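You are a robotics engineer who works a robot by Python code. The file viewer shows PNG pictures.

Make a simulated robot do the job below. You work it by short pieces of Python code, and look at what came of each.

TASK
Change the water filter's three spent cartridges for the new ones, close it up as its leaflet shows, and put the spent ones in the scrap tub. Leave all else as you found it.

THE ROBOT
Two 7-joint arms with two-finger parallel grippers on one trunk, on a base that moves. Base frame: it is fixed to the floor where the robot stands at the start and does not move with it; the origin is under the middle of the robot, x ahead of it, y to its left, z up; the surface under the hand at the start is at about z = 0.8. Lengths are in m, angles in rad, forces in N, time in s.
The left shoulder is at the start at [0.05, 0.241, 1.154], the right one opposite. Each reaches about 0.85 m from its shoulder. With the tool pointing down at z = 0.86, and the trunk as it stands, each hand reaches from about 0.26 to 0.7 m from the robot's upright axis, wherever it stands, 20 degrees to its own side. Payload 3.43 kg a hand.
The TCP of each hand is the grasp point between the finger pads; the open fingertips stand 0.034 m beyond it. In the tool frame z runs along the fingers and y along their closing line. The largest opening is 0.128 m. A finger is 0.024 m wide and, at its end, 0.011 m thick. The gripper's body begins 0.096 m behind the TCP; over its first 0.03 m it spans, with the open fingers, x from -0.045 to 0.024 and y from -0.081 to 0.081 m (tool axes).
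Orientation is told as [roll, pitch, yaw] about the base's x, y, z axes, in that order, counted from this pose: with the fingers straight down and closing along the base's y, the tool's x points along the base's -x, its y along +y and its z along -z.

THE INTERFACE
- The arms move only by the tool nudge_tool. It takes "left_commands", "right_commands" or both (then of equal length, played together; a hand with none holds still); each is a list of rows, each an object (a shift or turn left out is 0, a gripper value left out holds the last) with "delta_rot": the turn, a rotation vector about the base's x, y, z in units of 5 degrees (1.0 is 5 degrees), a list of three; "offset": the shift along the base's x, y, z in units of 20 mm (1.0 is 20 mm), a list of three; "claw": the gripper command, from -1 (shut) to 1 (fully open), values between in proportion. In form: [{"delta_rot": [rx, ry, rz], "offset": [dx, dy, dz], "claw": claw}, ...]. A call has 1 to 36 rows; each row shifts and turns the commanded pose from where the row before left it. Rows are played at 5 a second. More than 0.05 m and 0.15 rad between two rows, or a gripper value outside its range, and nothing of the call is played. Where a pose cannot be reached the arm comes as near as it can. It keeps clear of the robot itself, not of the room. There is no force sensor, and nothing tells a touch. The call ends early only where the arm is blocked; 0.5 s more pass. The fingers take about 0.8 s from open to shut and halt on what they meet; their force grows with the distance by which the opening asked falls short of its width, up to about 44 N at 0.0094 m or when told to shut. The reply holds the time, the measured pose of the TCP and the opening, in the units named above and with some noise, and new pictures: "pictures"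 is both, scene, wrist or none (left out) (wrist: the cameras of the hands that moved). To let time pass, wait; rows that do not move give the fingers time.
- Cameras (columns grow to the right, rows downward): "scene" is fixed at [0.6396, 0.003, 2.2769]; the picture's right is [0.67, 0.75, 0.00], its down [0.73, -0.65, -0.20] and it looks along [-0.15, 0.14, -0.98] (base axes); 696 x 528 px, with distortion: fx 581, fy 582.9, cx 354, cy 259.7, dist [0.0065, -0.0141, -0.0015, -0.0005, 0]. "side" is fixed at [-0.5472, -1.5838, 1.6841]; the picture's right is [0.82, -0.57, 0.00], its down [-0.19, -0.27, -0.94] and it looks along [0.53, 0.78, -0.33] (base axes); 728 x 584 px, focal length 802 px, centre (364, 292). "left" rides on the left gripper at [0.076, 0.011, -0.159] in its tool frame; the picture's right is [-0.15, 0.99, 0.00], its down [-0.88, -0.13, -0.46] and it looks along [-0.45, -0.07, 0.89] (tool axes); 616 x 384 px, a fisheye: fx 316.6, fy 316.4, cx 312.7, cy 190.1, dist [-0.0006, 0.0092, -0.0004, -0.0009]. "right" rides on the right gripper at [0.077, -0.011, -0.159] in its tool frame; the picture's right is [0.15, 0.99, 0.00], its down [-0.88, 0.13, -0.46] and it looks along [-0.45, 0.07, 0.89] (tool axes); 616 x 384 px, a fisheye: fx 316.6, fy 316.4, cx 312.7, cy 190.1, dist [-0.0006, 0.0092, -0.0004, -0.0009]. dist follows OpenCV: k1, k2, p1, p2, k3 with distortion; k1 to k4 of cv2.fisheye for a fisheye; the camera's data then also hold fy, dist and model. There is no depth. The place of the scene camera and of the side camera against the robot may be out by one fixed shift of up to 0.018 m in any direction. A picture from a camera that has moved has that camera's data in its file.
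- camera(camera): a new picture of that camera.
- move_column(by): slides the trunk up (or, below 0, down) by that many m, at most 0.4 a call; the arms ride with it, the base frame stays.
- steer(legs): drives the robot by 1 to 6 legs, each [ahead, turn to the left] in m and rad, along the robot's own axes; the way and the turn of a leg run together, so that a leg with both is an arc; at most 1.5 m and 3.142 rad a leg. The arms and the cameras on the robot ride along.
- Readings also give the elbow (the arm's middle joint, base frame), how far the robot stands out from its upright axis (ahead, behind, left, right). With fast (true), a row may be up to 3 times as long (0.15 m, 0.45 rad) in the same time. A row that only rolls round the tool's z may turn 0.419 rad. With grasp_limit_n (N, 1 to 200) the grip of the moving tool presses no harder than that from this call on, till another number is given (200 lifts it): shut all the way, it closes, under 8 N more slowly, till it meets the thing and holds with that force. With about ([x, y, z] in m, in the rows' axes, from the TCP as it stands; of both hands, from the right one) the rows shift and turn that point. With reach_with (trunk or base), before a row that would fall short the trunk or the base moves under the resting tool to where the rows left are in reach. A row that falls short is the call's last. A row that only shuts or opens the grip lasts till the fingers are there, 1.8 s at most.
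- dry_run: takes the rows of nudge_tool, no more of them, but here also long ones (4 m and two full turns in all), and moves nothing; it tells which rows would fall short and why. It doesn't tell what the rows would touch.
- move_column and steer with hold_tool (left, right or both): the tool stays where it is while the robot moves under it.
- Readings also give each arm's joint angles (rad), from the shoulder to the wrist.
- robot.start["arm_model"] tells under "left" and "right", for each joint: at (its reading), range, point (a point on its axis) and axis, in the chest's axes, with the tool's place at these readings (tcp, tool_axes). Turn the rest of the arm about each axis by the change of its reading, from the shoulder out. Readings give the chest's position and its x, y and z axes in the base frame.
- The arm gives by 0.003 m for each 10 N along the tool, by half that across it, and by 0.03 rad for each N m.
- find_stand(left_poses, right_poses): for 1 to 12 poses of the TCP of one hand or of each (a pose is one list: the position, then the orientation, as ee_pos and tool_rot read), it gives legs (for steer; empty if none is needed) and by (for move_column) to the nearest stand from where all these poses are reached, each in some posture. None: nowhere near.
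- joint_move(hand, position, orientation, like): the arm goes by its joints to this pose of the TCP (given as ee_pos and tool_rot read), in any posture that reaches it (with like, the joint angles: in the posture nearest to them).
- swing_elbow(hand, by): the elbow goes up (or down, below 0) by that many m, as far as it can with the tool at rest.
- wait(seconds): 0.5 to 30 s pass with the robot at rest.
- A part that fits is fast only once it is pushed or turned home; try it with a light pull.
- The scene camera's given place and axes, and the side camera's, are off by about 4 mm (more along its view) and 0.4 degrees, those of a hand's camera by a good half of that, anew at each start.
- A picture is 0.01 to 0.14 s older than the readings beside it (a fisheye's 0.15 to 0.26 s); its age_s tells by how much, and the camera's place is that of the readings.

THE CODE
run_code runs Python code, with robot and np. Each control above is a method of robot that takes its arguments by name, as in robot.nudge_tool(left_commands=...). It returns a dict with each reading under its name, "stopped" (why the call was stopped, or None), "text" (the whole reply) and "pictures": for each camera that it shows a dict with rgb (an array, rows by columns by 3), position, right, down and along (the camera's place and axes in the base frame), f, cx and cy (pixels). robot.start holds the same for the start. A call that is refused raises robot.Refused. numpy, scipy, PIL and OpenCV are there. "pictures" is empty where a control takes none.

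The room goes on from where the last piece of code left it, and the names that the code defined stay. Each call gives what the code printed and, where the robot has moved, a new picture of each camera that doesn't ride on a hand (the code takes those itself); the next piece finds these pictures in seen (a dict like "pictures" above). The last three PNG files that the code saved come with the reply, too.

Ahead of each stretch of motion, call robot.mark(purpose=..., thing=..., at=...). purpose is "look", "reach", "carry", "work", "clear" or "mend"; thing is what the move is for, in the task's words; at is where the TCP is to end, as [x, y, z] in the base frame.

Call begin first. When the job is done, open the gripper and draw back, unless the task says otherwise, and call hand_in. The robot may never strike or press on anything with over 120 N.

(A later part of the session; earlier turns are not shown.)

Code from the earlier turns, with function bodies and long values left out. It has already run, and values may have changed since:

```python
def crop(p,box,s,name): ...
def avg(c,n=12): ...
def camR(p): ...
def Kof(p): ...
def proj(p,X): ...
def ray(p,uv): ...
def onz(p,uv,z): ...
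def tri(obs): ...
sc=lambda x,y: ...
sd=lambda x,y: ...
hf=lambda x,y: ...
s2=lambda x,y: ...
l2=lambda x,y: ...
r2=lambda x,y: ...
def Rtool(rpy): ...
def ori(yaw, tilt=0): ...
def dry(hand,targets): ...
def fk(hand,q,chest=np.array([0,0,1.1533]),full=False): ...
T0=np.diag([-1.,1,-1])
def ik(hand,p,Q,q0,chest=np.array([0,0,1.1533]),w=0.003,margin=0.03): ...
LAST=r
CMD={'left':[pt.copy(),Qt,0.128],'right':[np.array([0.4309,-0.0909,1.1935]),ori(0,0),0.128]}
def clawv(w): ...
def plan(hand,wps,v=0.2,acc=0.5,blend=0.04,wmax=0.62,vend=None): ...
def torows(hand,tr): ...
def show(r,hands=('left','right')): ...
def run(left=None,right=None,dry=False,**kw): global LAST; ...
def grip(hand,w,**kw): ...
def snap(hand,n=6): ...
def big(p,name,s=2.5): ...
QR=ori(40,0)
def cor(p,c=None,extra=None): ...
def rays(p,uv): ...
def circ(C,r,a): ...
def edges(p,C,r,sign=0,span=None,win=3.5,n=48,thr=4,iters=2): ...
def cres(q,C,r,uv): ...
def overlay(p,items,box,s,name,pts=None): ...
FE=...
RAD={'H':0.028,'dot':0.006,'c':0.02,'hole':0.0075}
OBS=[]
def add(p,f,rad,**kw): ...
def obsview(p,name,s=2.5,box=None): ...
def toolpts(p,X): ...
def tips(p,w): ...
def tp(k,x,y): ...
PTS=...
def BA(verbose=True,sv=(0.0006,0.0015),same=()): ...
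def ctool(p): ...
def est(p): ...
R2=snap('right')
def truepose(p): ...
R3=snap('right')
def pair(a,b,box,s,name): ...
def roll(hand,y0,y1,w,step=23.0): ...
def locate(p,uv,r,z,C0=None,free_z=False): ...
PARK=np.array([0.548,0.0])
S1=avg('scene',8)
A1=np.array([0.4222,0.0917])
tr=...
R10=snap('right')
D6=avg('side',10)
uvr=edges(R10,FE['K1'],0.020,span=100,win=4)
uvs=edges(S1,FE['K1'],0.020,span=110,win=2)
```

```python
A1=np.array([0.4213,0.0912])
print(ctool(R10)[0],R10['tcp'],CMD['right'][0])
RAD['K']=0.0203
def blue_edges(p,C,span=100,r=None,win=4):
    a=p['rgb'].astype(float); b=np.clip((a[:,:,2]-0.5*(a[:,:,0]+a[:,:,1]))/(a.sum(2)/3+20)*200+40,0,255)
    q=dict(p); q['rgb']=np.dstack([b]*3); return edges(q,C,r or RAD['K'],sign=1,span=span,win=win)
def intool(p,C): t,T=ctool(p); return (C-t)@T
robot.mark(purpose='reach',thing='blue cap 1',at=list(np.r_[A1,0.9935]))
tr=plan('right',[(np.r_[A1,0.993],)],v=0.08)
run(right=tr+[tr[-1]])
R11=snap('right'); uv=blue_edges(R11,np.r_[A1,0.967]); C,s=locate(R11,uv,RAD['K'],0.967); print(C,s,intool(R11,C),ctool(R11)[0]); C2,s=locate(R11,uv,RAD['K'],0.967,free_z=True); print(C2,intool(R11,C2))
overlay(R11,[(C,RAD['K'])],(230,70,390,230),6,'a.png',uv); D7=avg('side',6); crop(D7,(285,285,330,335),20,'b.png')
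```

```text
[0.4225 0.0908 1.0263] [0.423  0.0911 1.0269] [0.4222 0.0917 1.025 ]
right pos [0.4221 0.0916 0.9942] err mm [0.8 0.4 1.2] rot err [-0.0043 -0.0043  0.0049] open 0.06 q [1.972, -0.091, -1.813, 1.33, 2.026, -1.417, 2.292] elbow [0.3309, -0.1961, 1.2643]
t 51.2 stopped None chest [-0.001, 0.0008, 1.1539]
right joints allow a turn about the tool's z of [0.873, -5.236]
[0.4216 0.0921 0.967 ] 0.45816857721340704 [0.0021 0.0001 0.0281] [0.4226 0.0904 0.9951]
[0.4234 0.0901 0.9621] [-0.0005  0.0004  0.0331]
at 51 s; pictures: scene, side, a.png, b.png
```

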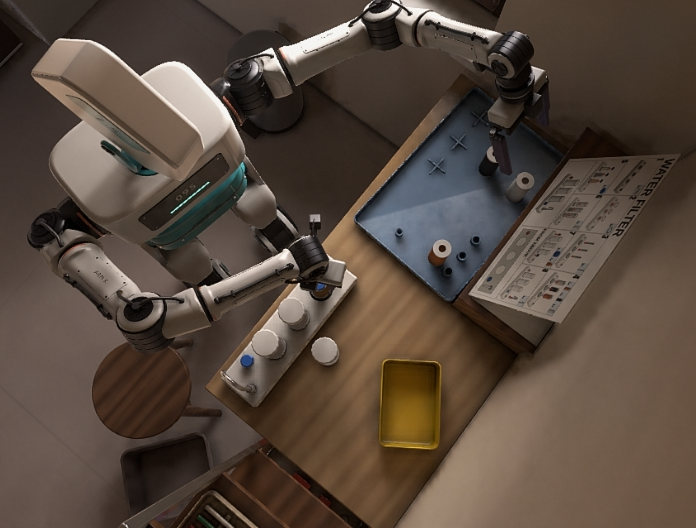

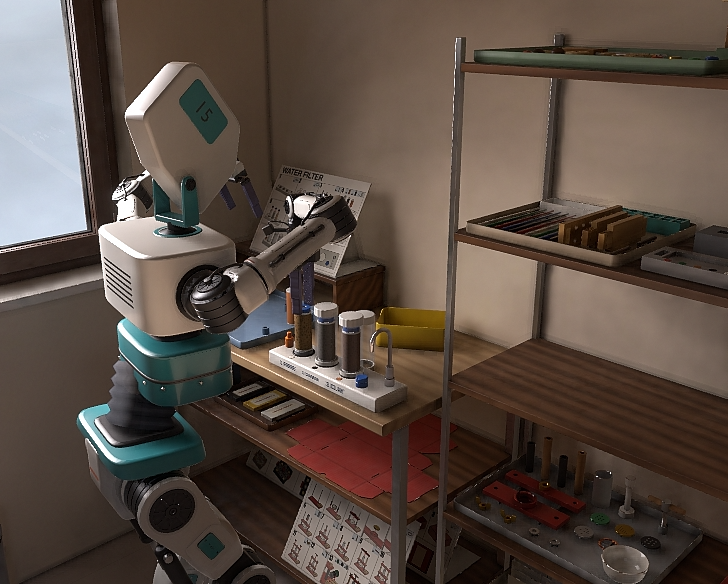

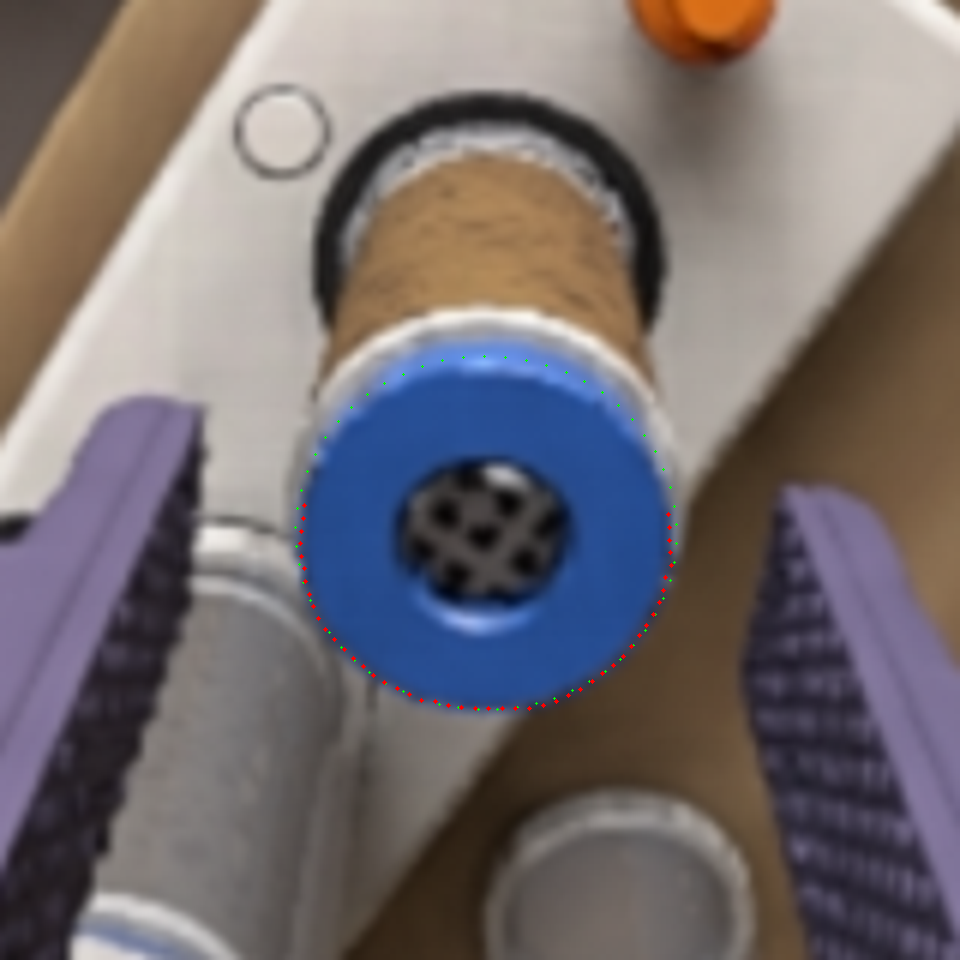

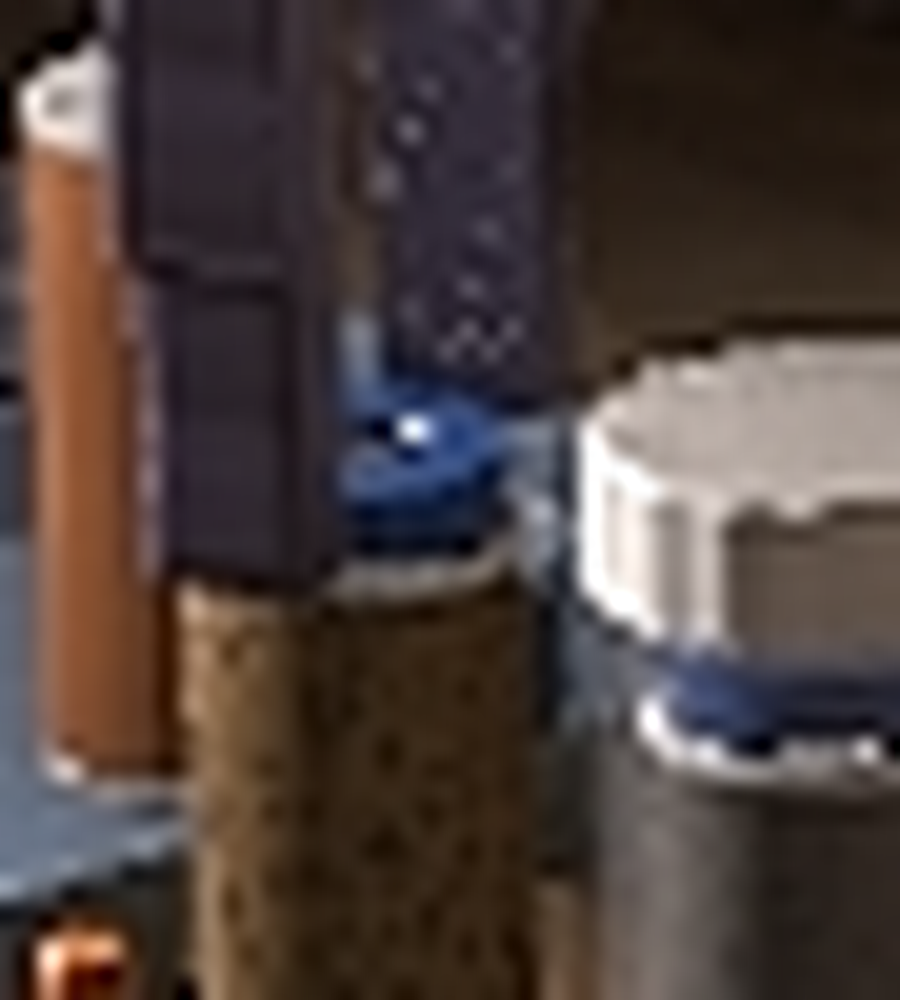

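```python
robot.mark(purpose='work',thing='blue cap 1',at=list(np.r_[A1,0.997]))
pk=CMD['right'][0]+[-0.0008,0.001,-0.0004]; Qk=CMD['right'][1]
r=run(right=[(pk,Qk,0.046),(pk,Qk,0.025)]); z0=r['right_ee_pos'][2]
R12=snap('right')
r=run(right=[(pk+[0,0,0.002],Qk,0.025),(pk+[0,0,0.004],Qk,0.025),(pk+[0,0,0.004],Qk,0.025)]); print('rise',r['right_ee_pos'][2]-z0)
R13=snap('right'); pair(R12,R13,(230,70,390,230),4.8,'a.png')
```

```text
right pos [0.4219 0.092  0.9934] err mm [ 1.4 -0.2  0.8] rot err [-0.0035 -0.0037  0.0049] open 0.0387 q [1.972, -0.093, -1.813, 1.332, 2.026, -1.417, 2.293] elbow [0.3304, -0.1923, 1.268]
t 52.0 stopped None chest [-0.001, 0.0008, 1.1539]
right joints allow a turn about the tool's z of [0.873, -5.236]
right pos [0.4209 0.0917 0.9967] err mm [ 0.4 -0.5  0.1] rot err [-0.0035 -0.0037  0.0049] open 0.0387 q [1.977, -0.093, -1.806, 1.328, 2.03, -1.424, 2.293] elbow [0.3353, -0.1955, 1.2713]
t 52.8 stopped None chest [-0.001, 0.0008, 1.1539]
right joints allow a turn about the tool's z of [0.873, -5.236]
rise 0.0033000000000000806
at 53 s; pictures: scene, side, a.png
```

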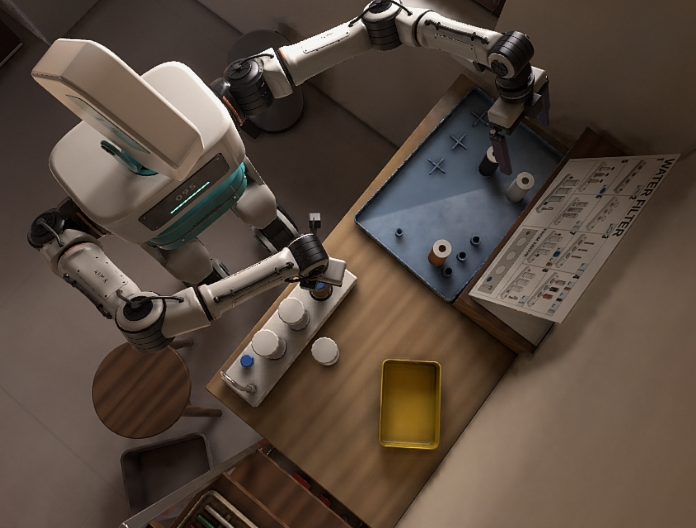

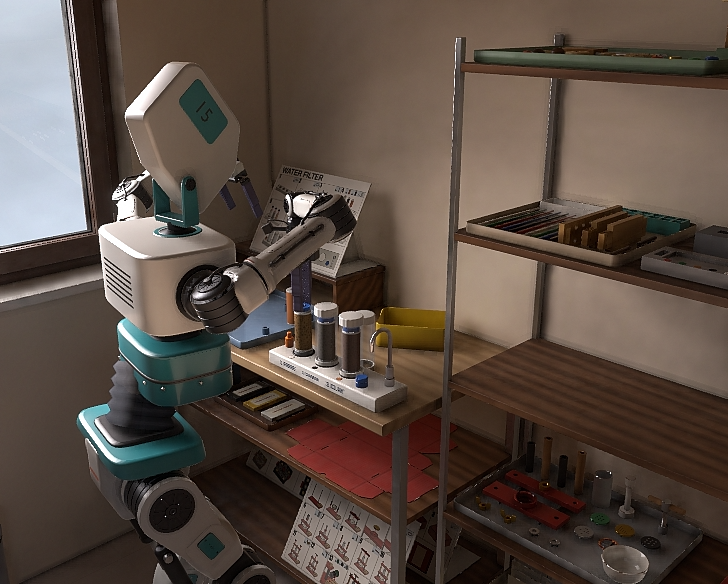

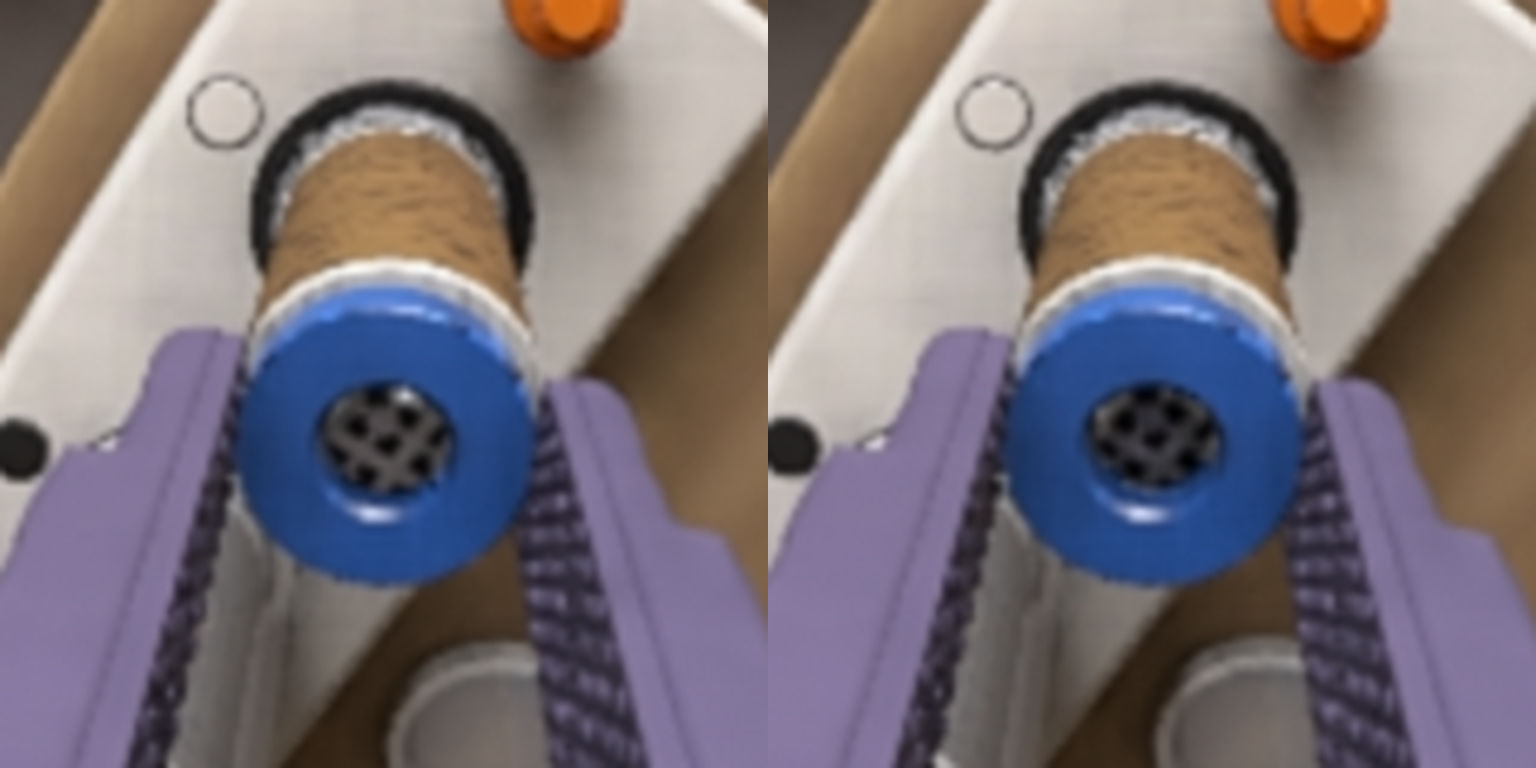

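```python
S2=avg('scene',6); S2['hand']='scene'
uv=edges(S2,np.r_[0.548,0.002,0.9515],RAD['H'],sign=1,span=110,win=3); PH,s=locate(S2,uv,RAD['H'],0.9515); print(PH,s)
uv=blue_edges(R13,np.r_[A1,0.970],r=0.0198); C,s=locate(R13,uv,0.0198,ctool(R13)[0][2]-0.0265); ko=intool(R13,C); print('ring in tool',ko)
Qp=ori(-5,0)
pp=np.r_[PH[:2]-((Qp.as_matrix()@T0)@ko)[:2],0.9855]
robot.mark(purpose='carry',thing='blue cap 1',at=list(pp))
tr=plan('right',[(np.r_[pk[:2],1.035],Qk),(np.r_[0.51,0.06,1.045],ori(-20,0)),(np.r_[pp[:2],1.025],Qp),(pp,Qp)],v=0.16,blend=[0.018,0.03,0.02],vend=(0.03,0.006),wmax=0.7)
run(right=tr+[tr[-1]])
R14=snap('right'); crop(R14,(200,40,420,260),4.5,'a.png')
```

```text
[0.5473 0.     0.9515] 0.21194784110888448
ring in tool [-0.0003  0.0001  0.0265]
right pos [ 0.5467 -0.0008  0.9867] err mm [-0.3 -0.7  1.2] rot err [-0.0044 -0.0046  0.0003] open 0.0387 q [1.805, 0.031, -1.761, 0.998, 1.861, -1.548, 1.028] elbow [0.3532, -0.2305, 1.2261]
t 55.7 stopped None chest [-0.0001, -0.0004, 1.1564]
right joints allow a turn about the tool's z of [2.094, -4.014]
at 56 s; pictures: scene, side, a.png
```

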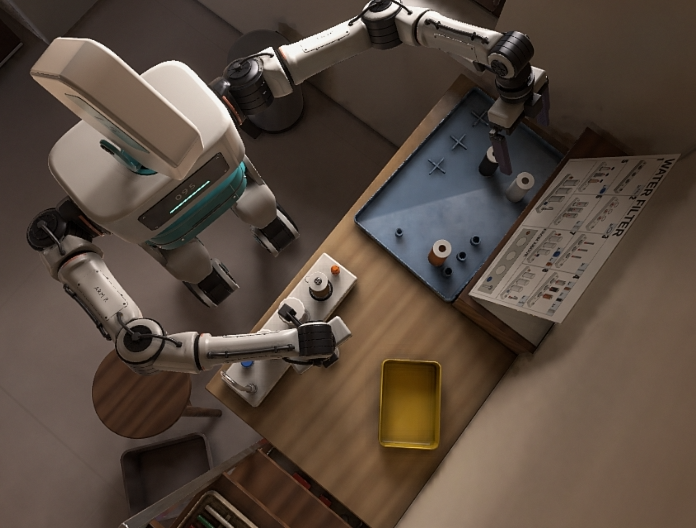

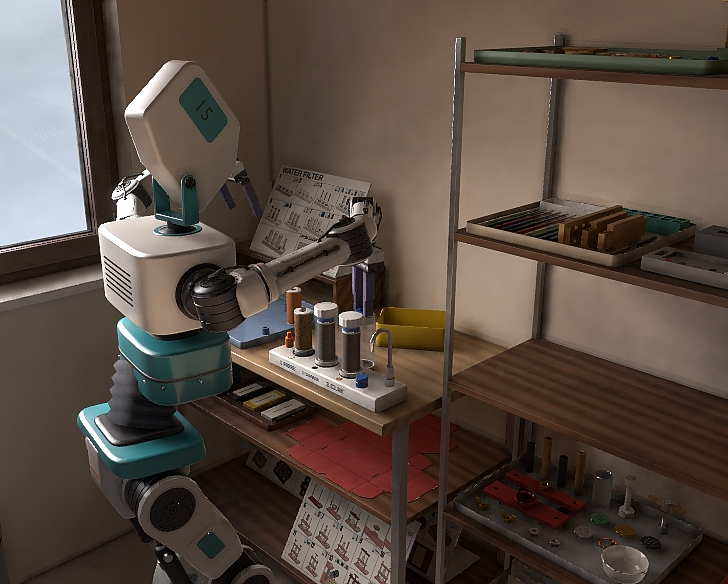

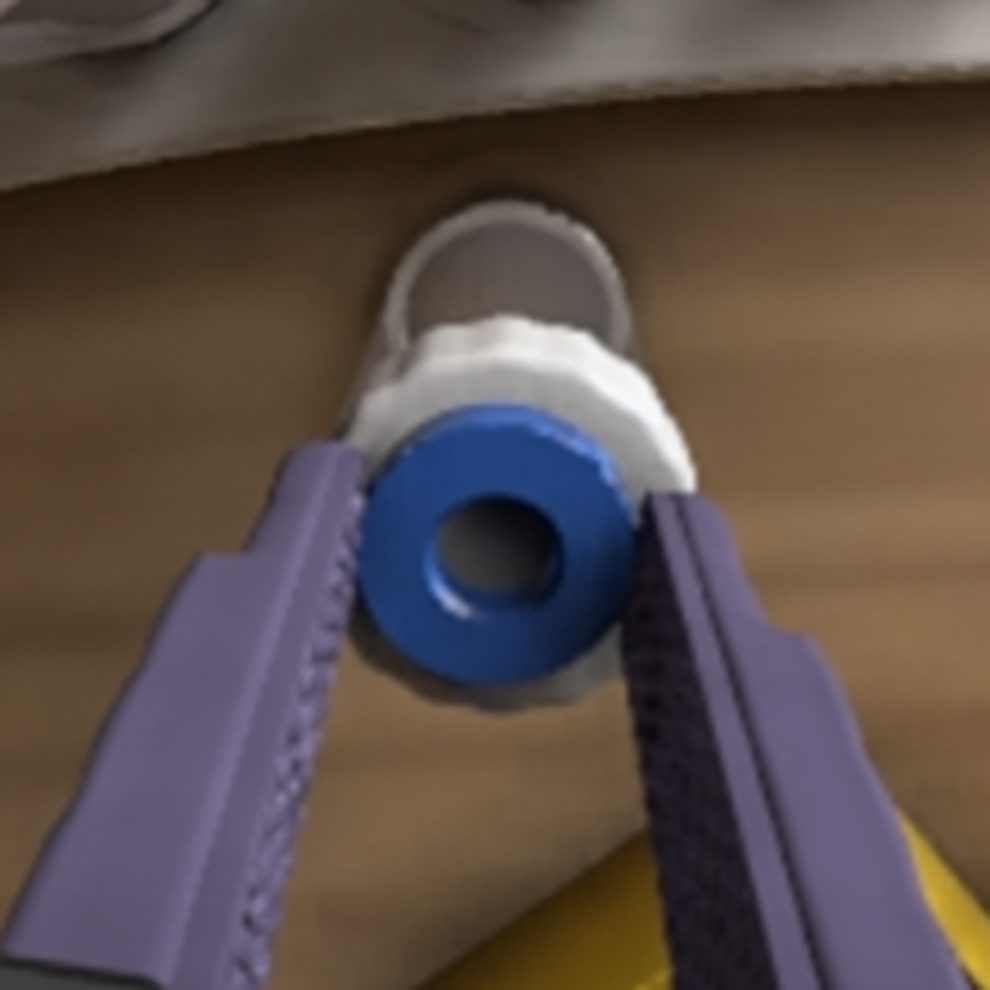

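```python
robot.mark(purpose='clear',thing='blue cap 1',at=list(pp+[0,0,0.03]))
run(right=[(pp+[0,0,0.0005],Qp,0.04),(pp+[0,0,0.0005],Qp,0.064),(pp+[0,0,0.0005],Qp,0.064)])
A1=np.array([0.4213,0.0917])
robot.mark(purpose='reach',thing='spent cartridge 1',at=list(np.r_[A1,0.955]))
tr=plan('right',[(pp+[0,0,0.045],Qp),(np.r_[0.50,0.065,1.05],ori(20,0)),(np.r_[A1,1.04],QR),(np.r_[A1,0.955],QR)],v=0.18,blend=[0.025,0.03,0.025],vend=(0.06,0.01))
run(right=tr+[tr[-1]])
R15=snap('right'); uv=edges(R15,np.r_[A1,0.958],RAD['c'],sign=1,span=100,win=5); C,s=locate(R15,uv,RAD['c'],0.958); print(C,s,intool(R15,C))
overlay(R15,[(C,RAD['c'])],(200,40,420,260),4.5,'a.png',uv)
```

```text
right pos [ 0.5461 -0.0012  0.9876] err mm [-0.9 -1.1  1.6] rot err [0.0011 0.0009 0.0003] open 0.0649 q [1.803, 0.031, -1.758, 0.993, 1.864, -1.55, 1.025] elbow [0.3532, -0.2305, 1.2261]
t 56.7 stopped None chest [-0.0001, -0.0004, 1.1564]
right joints allow a turn about the tool's z of [2.094, -4.014]
right pos [0.4226 0.091  0.9556] err mm [ 1.3 -0.7  0.6] rot err [ 0.0033 -0.0024  0.0009] open 0.0649 q [1.813, -0.072, -1.735, 1.354, 1.847, -1.447, 0.691] elbow [0.349, -0.2003, 1.2209]
t 59.7 stopped None chest [0.0001, -0.0003, 1.1521]
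right joints allow a turn about the tool's z of [2.443, -3.665]
[0.4225 0.0911 0.958 ] 0.826710743758796 [ 0.0007  0.0012 -0.0025]
at 60 s; pictures: scene, side, a.png
```

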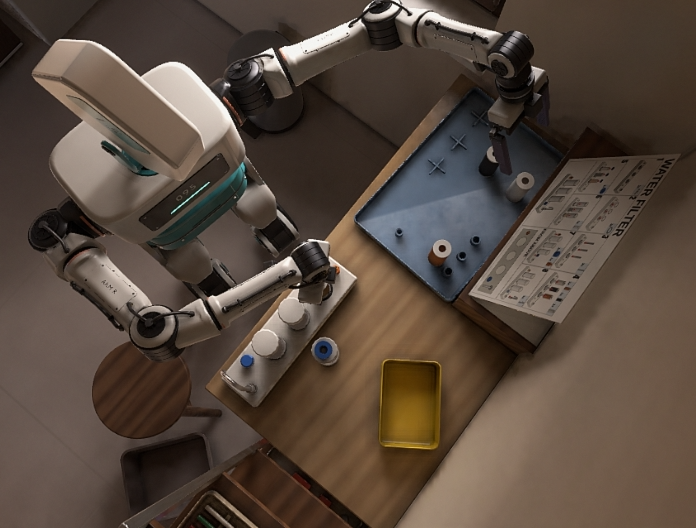

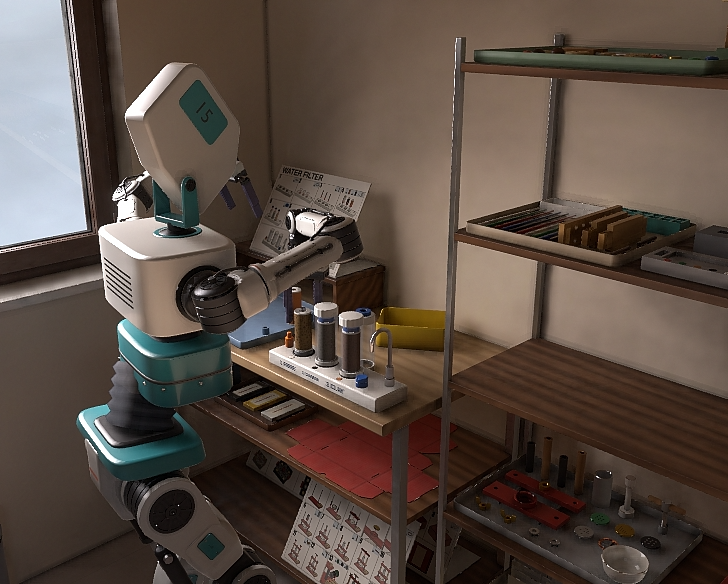

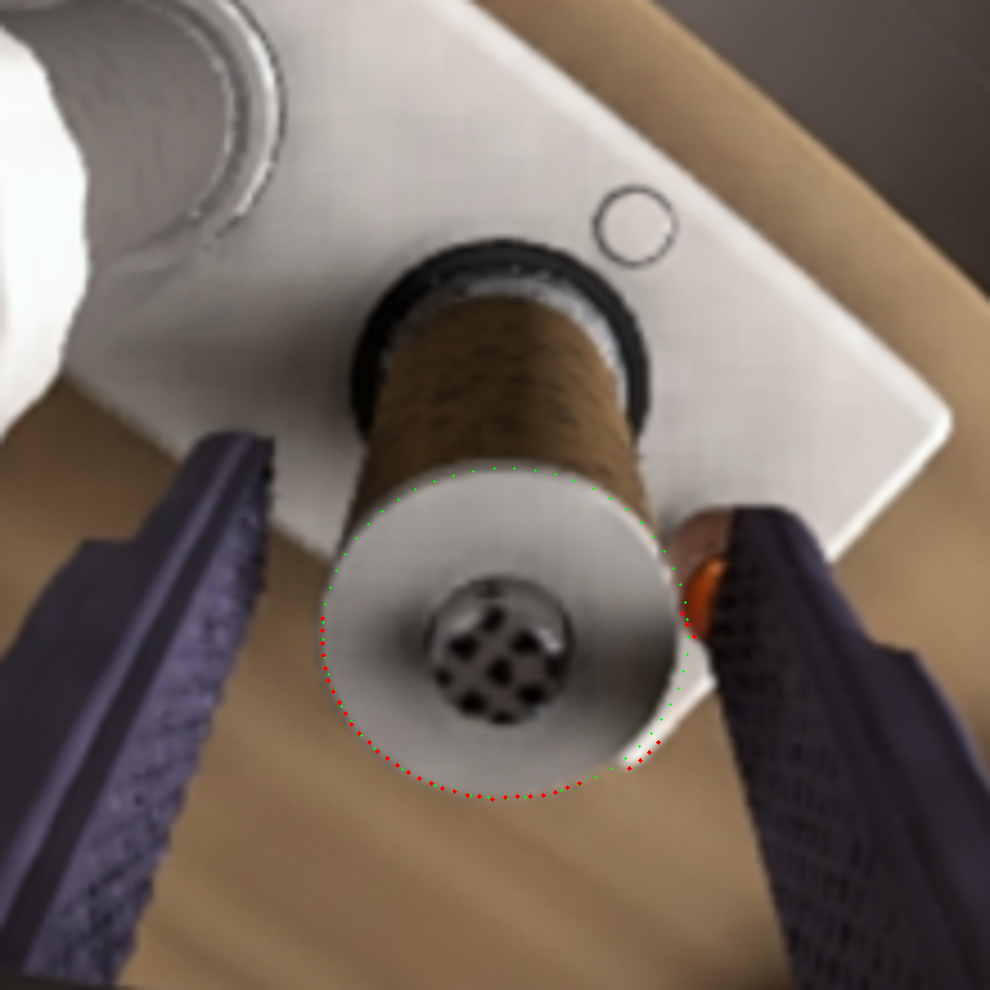

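```python
robot.mark(purpose='work',thing='spent cartridge 1',at=list(np.r_[A1,0.975]))
r=grip('right',0.03); z0=r['right_ee_pos'][2]; R16=snap('right')
pc=CMD['right'][0].copy()
tr=plan('right',[(pc+[0,0,0.02],)],v=0.03); r=run(right=tr); print('rise',r['right_ee_pos'][2]-z0)
R17=snap('right'); pair(R16,R17,(230,70,390,230),4.8,'a.png'); D7=avg('side',6); crop(D7,(275,280,335,370),11,'b.png')
```

```text
right pos [0.4226 0.091  0.9557] err mm [ 1.3 -0.7  0.7] rot err [ 0.0033 -0.0024  0.0009] open 0.0425 q [1.813, -0.07, -1.735, 1.356, 1.847, -1.447, 0.691] elbow [0.3498, -0.1996, 1.2226]
t 60.5 stopped None chest [0.0001, -0.0002, 1.1522]
right joints allow a turn about the tool's z of [2.443, -3.665]
right pos [0.4212 0.0923 0.9753] err mm [-0.1  0.6  0.3] rot err [ 0.0033 -0.0024  0.0009] open 0.0425 q [1.84, -0.068, -1.703, 1.349, 1.868, -1.484, 0.688] elbow [0.3482, -0.2026, 1.2325]
t 61.6 stopped None chest [0.0001, -0.0002, 1.1522]
right joints allow a turn about the tool's z of [2.443, -3.665]
rise 0.01959999999999995
at 62 s; pictures: scene, side, a.png, b.png
```

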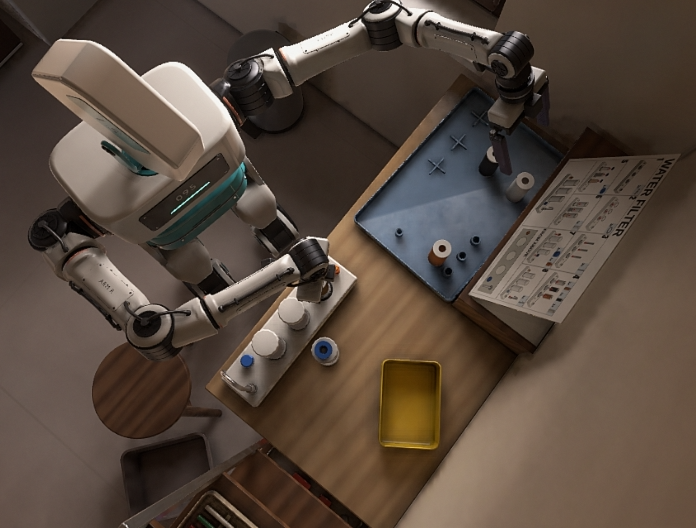

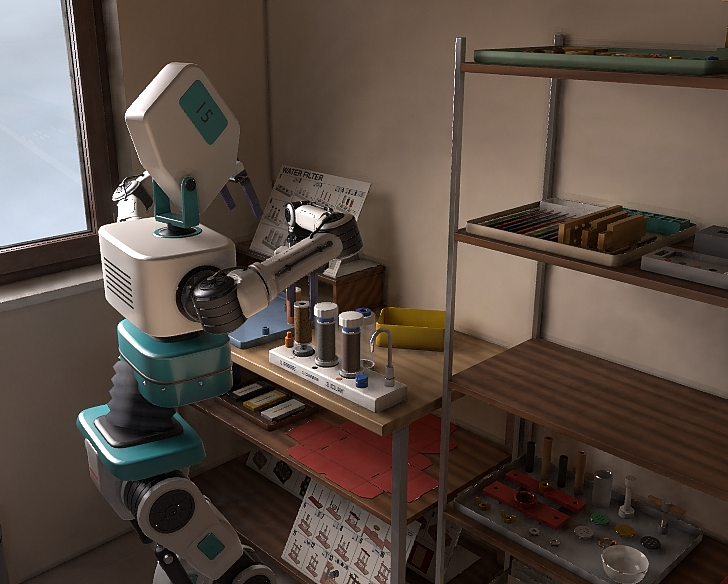

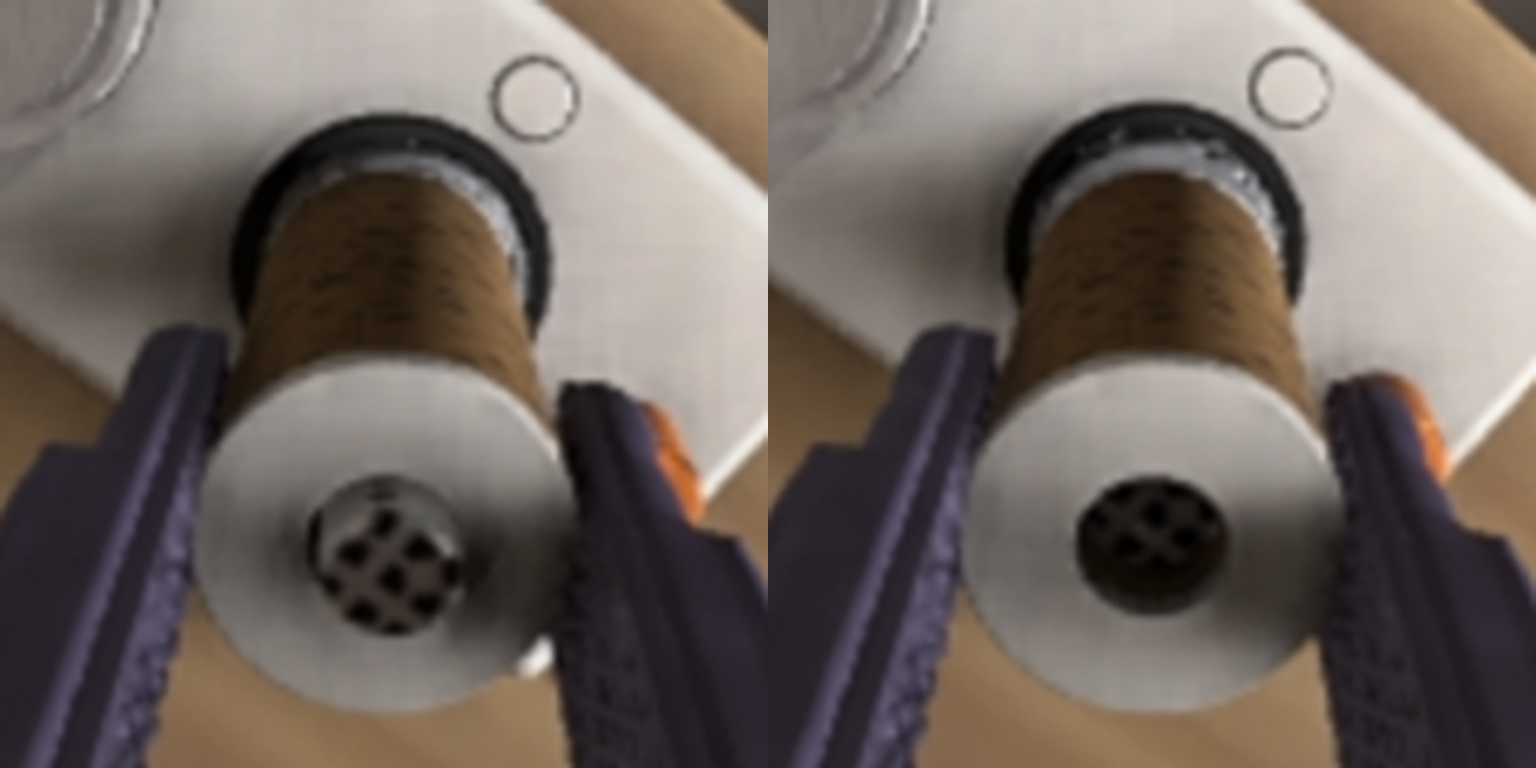

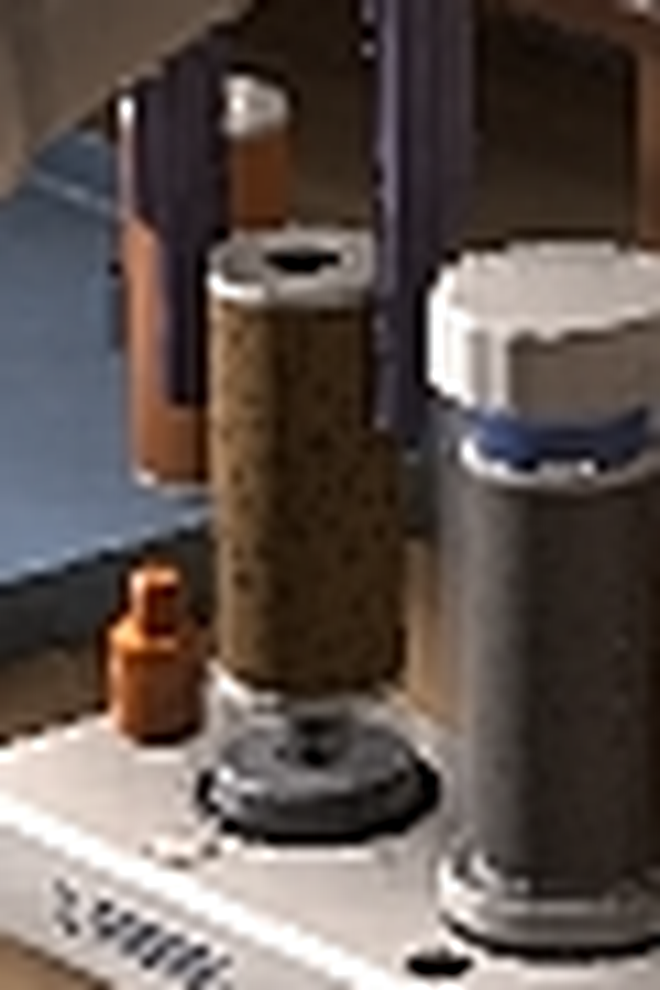

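```python
WAIT=np.array([0.41,-0.27,1.12])
robot.mark(purpose='carry',thing='spent cartridge 1',at=list(WAIT))
tr=plan('right',[(np.r_[pc[:2],1.125],QR),(WAIT,ori(25,0))],v=0.17,blend=0.035)
run(right=tr)
def dry2(hand,targets):
    p,R,_=CMD[hand]; rows=[]
    for q,Q in targets:
        rows.append({'offset':list((np.array(q)-p)/0.02),'delta_rot':list((Q*R.inv()).as_rotvec(degrees=True)/5)}); p=np.array(q);R=Q
    return robot.dry_run(**{hand+'_commands':rows})['text']
cw=FE['cW']
for h in [A1,FE['H2'][:2],FE['H3'][:2]]:
    T_=[(np.r_[cw[:2],0.89],ori(10,25)),([0.5,0.5,1.05],ori(10,25)),(np.r_[h,1.09],ori(10,25)),(np.r_[h,0.94],ori(10,25)),(np.r_[h,1.06],ori(10,15)),([0.547,0,1.05],ori(10,0)),([0.547,0,0.95],ori(10,0)),([0.547,0,1.1],ori(10,0)),([0.51,0.02,1.16],ori(50,0)),(np.r_[h,1.16],ori(90,0)),(np.r_[h,1.0],ori(90,0)),(np.r_[h,1.0],ori(0,0)),(np.r_[h,1.0],ori(-90,0)),(np.r_[h,1.0],ori(-160,0))]
    print(h,dry2('left',T_))
```

```text
right pos [ 0.4101 -0.2717  1.12  ] err mm [ 0.1 -1.7  0. ] rot err [ 0.0008 -0.0018  0.0017] open 0.0425 q [2.077, 0.953, -1.566, 1.791, 1.962, -1.901, 0.469] elbow [0.2221, -0.4813, 1.2516]
t 65.5 stopped None chest [0.0006, 0.0001, 1.1549]
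right joints allow a turn about the tool's z of [2.618, -3.491]
[0.4213 0.0917] every row is in reach
[0.4359 0.0029] every row is in reach
[ 0.4518 -0.086 ] every row is in reach
at 65 s; pictures: scene, side
```

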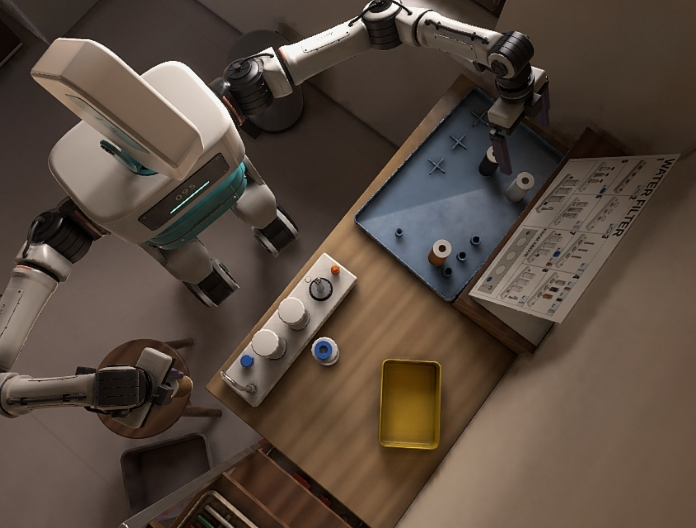

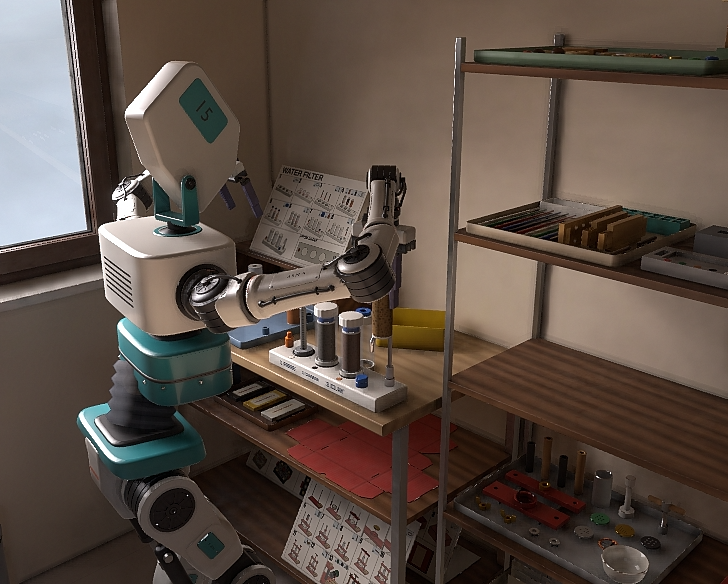

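```python
QL=ori(10,25); axL=(QL.as_matrix()@T0)[:,2]
g=np.r_[FE['cW'][:2],0.895]
print(ctool(snap('left',1))[0],LAST['left_ee_pos'],CMD['left'][0])
robot.mark(purpose='reach',thing='new white cartridge',at=list(g))
tr=plan('left',[(g-axL*0.10,QL,0.072),(g,QL,0.072)],v=0.17,blend=0.04,vend=(0.05,0.012))
run(left=tr+[tr[-1]])
L2=snap('left'); uv=edges(L2,FE['cW'],RAD['c'],sign=0,span=100,win=5); uh=edges(L2,FE['cW'],RAD['hole'],sign=-1,win=5)
C,s=locate(L2,uh,RAD['hole'],0.9104); print(C,s,ctool(L2)[0]); print(locate(L2,uv,RAD['c'],0.9104),locate(L2,uv,RAD['c'],0.9104,free_z=True))
overlay(L2,[(C,RAD['c']),(np.r_[C[:2],0.8055],RAD['c'])],(170,0,450,290),3.6,'a.png',np.vstack([uv,uh]))
```

```text
[0.509  0.5999 1.1303] [0.5105, 0.5989, 1.1289] [0.51 0.6  1.13]
left pos [0.5638 0.6392 0.8931] err mm [-0.2 -0.3 -1.9] rot err [-0.0036  0.0048 -0.0038] open 0.0719 q [1.445, 1.183, -1.546, 0.904, 1.644, -1.038, -0.127] elbow [0.1854, 0.5201, 1.1398]
t 67.9 stopped None chest [0.0008, 0.0001, 1.1545]
left joints allow a turn about the tool's z of [2.793, -3.142]
[0.5598 0.6378 0.9104] 0.2311615853567563 [0.5619 0.6389 0.8917]
(array([0.5593, 0.6377, 0.9104]), np.float64(0.5444559986967081)) (array([0.5639, 0.6381, 0.9078]), np.float64(0.1107391914187891))
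at 68 s; pictures: scene, side, a.png
```

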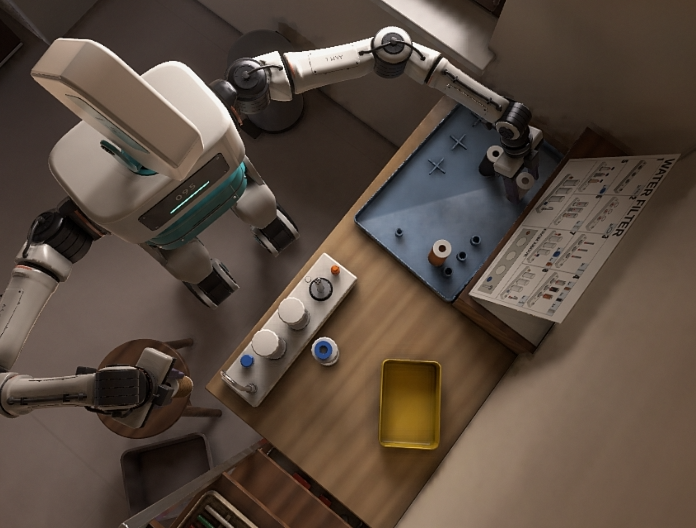

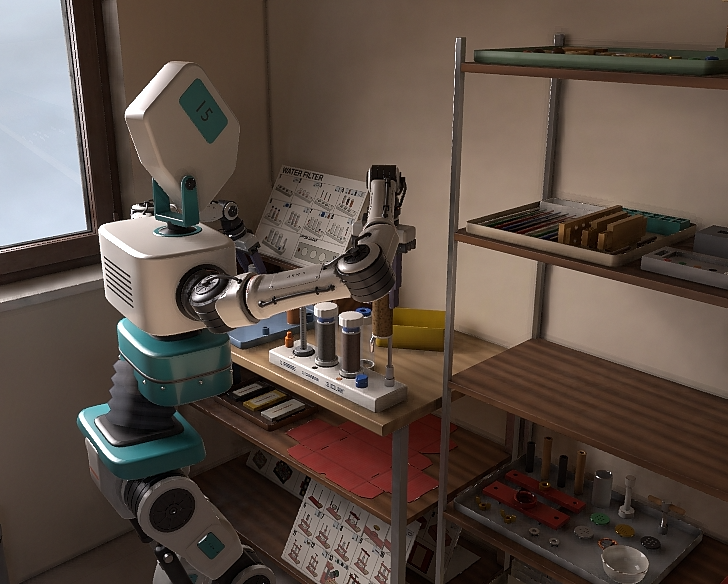

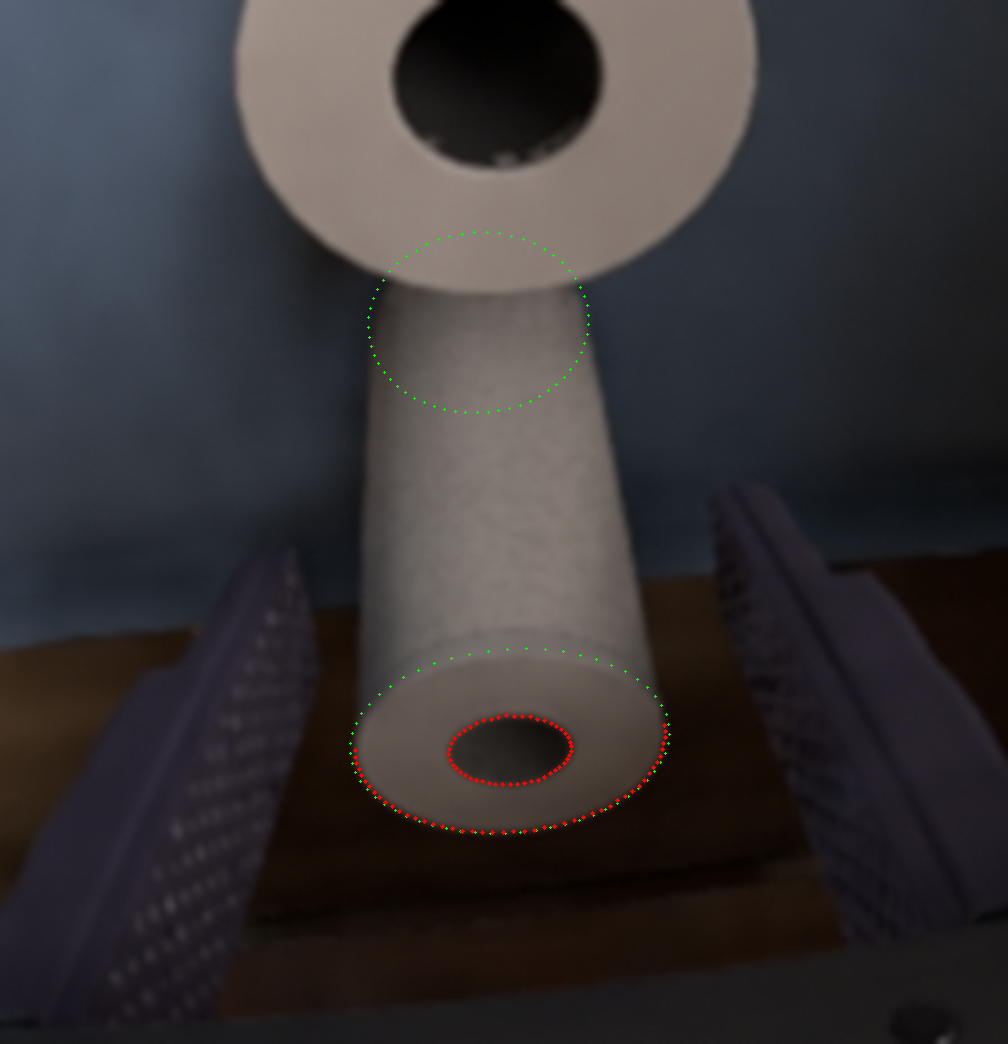

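```python
OBS.append((L2,'cW','c',uv)); OBS.append((L2,'cW','hole',uh))
add(L2,'cB','c',sign=1,span=100,win=9); add(L2,'cB','hole',sign=-1,win=9)
add(R10,'cO','c',sign=1,span=85); add(R10,'cO','hole',sign=-1,win=3)
# drop the two right views that were taken while the arm still settled
OBS=[o for o in OBS if o[0] is not R2]; PTS=[o for o in PTS if o[0] is not R2]
for f,sp in [('H1',60),('H2',85)]: add(R3,f,'H',sign=1,span=sp)
add(R3,'d2','dot',sign=-1)
BA(sv=(0.0008,0.0015))
robot.mark(purpose='reach',thing='new white cartridge',at=list(g))
grip('left',0.03)
L3=snap('left'); obsview(L2,'a.png',3,(170,0,450,290)); crop(L3,(170,0,450,290),3,'b.png')
```

```text
obs scene [0] H1 H -0.08 0.58
 obs left [1] cB hole 0.54 0.22
 tip right [-0.4  1.5  0.4  2.6 -0.6 -0.4 -0.1  0.4]
 tip right [-0.2 -0.6 -0.   0.2  0.8 -1.1  0.1 -0.2]
 tip left [-0.3 -0.5 -0.4 -0.6  0.  -0.2 -0.1  0.8]
 tip left [ 0.  -1.4  0.3 -0.9 -0.2  0.  -0.1  1. ]
cost 91.38679594795627
{'left': array([ 0.0003,  0.0002,  0.0042, -0.0026,  0.0023,  0.002 ]), 'right': array([ 0.0012,  0.0016,  0.001 ,  0.003 ,  0.003 , -0.0015]), 'scene': array([ 0.0044,  0.004 ,  0.0054,  0.0014, -0.0005, -0.0025]), 'side': array([ 0.0016, -0.0002,  0.0036,  0.0006,  0.0027, -0.0049])}
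{'H': np.float64(0.02838792630739128), 'c': np.float64(0.022220712294746616), 'dot': np.float64(0.007452382564509147), 'hole': np.float64(0.008643788658356428)} {'tipz': np.float64(0.03205533659576507), 'gap': np.float64(0.0021294717844986123)}
H1 [0.4201 0.0915 0.9951] +- [0.6 0.5 1.7]
H2 [0.436 0.003 0.995] +- [0.7 0.5 1.7]
H3 [ 0.4519 -0.0857  0.9952] +- [0.7 0.7 1.7]
cB [0.4657 0.6345 0.9098] +- [1.  0.7 1.7]
cO [0.5513 0.3693 0.9098] +- [0.8 0.5 1.7]
cW [0.5637 0.6389 0.9099] +- [1.1 0.7 1.7]
d1 [0.3797 0.0833 0.8412] +- [0.8 0.7 1.8]
d2 [ 0.3959 -0.0054  0.8412] +- [0.7 0.6 1.8]
d3 [ 0.4117 -0.0942  0.8412] +- [0.8 0.8 1.8]
left view err mm [ 0.7 -0.5 -0.7] reading-cam [ 0.8 -0.5 -0.7]
right view err mm [-0.3 -0.1  0.1] reading-cam [-1.1  0.5 -0.6]
right view err mm [ 0.1  0.4 -0. ] reading-cam [ 0.9 -0.   0.8]
left view err mm [-0.   0.3 -0.2] reading-cam [ 1.1 -0.7 -2. ]
left view err mm [0.4 0.7 1.6] reading-cam [1.9 0.3 1.4]
right view err mm [-0.  -0.1 -0. ] reading-cam [0.5 0.3 0.6]
right view err mm [-1.  -1.  -0.6] reading-cam [-0.5 -2.2 -0.8]
left pos [0.564  0.639  0.8932] err mm [ 0.  -0.5 -1.8] rot err [-0.0033  0.0028 -0.0038] open 0.0412 q [1.445, 1.183, -1.545, 0.904, 1.644, -1.038, -0.127] elbow [0.1854, 0.5201, 1.1398]
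t 68.8 stopped None chest [0.0007, 0.0001, 1.1545]
left joints allow a turn about the tool's z of [2.793, -3.142]
at 69 s; pictures: scene, side, a.png, b.png
```

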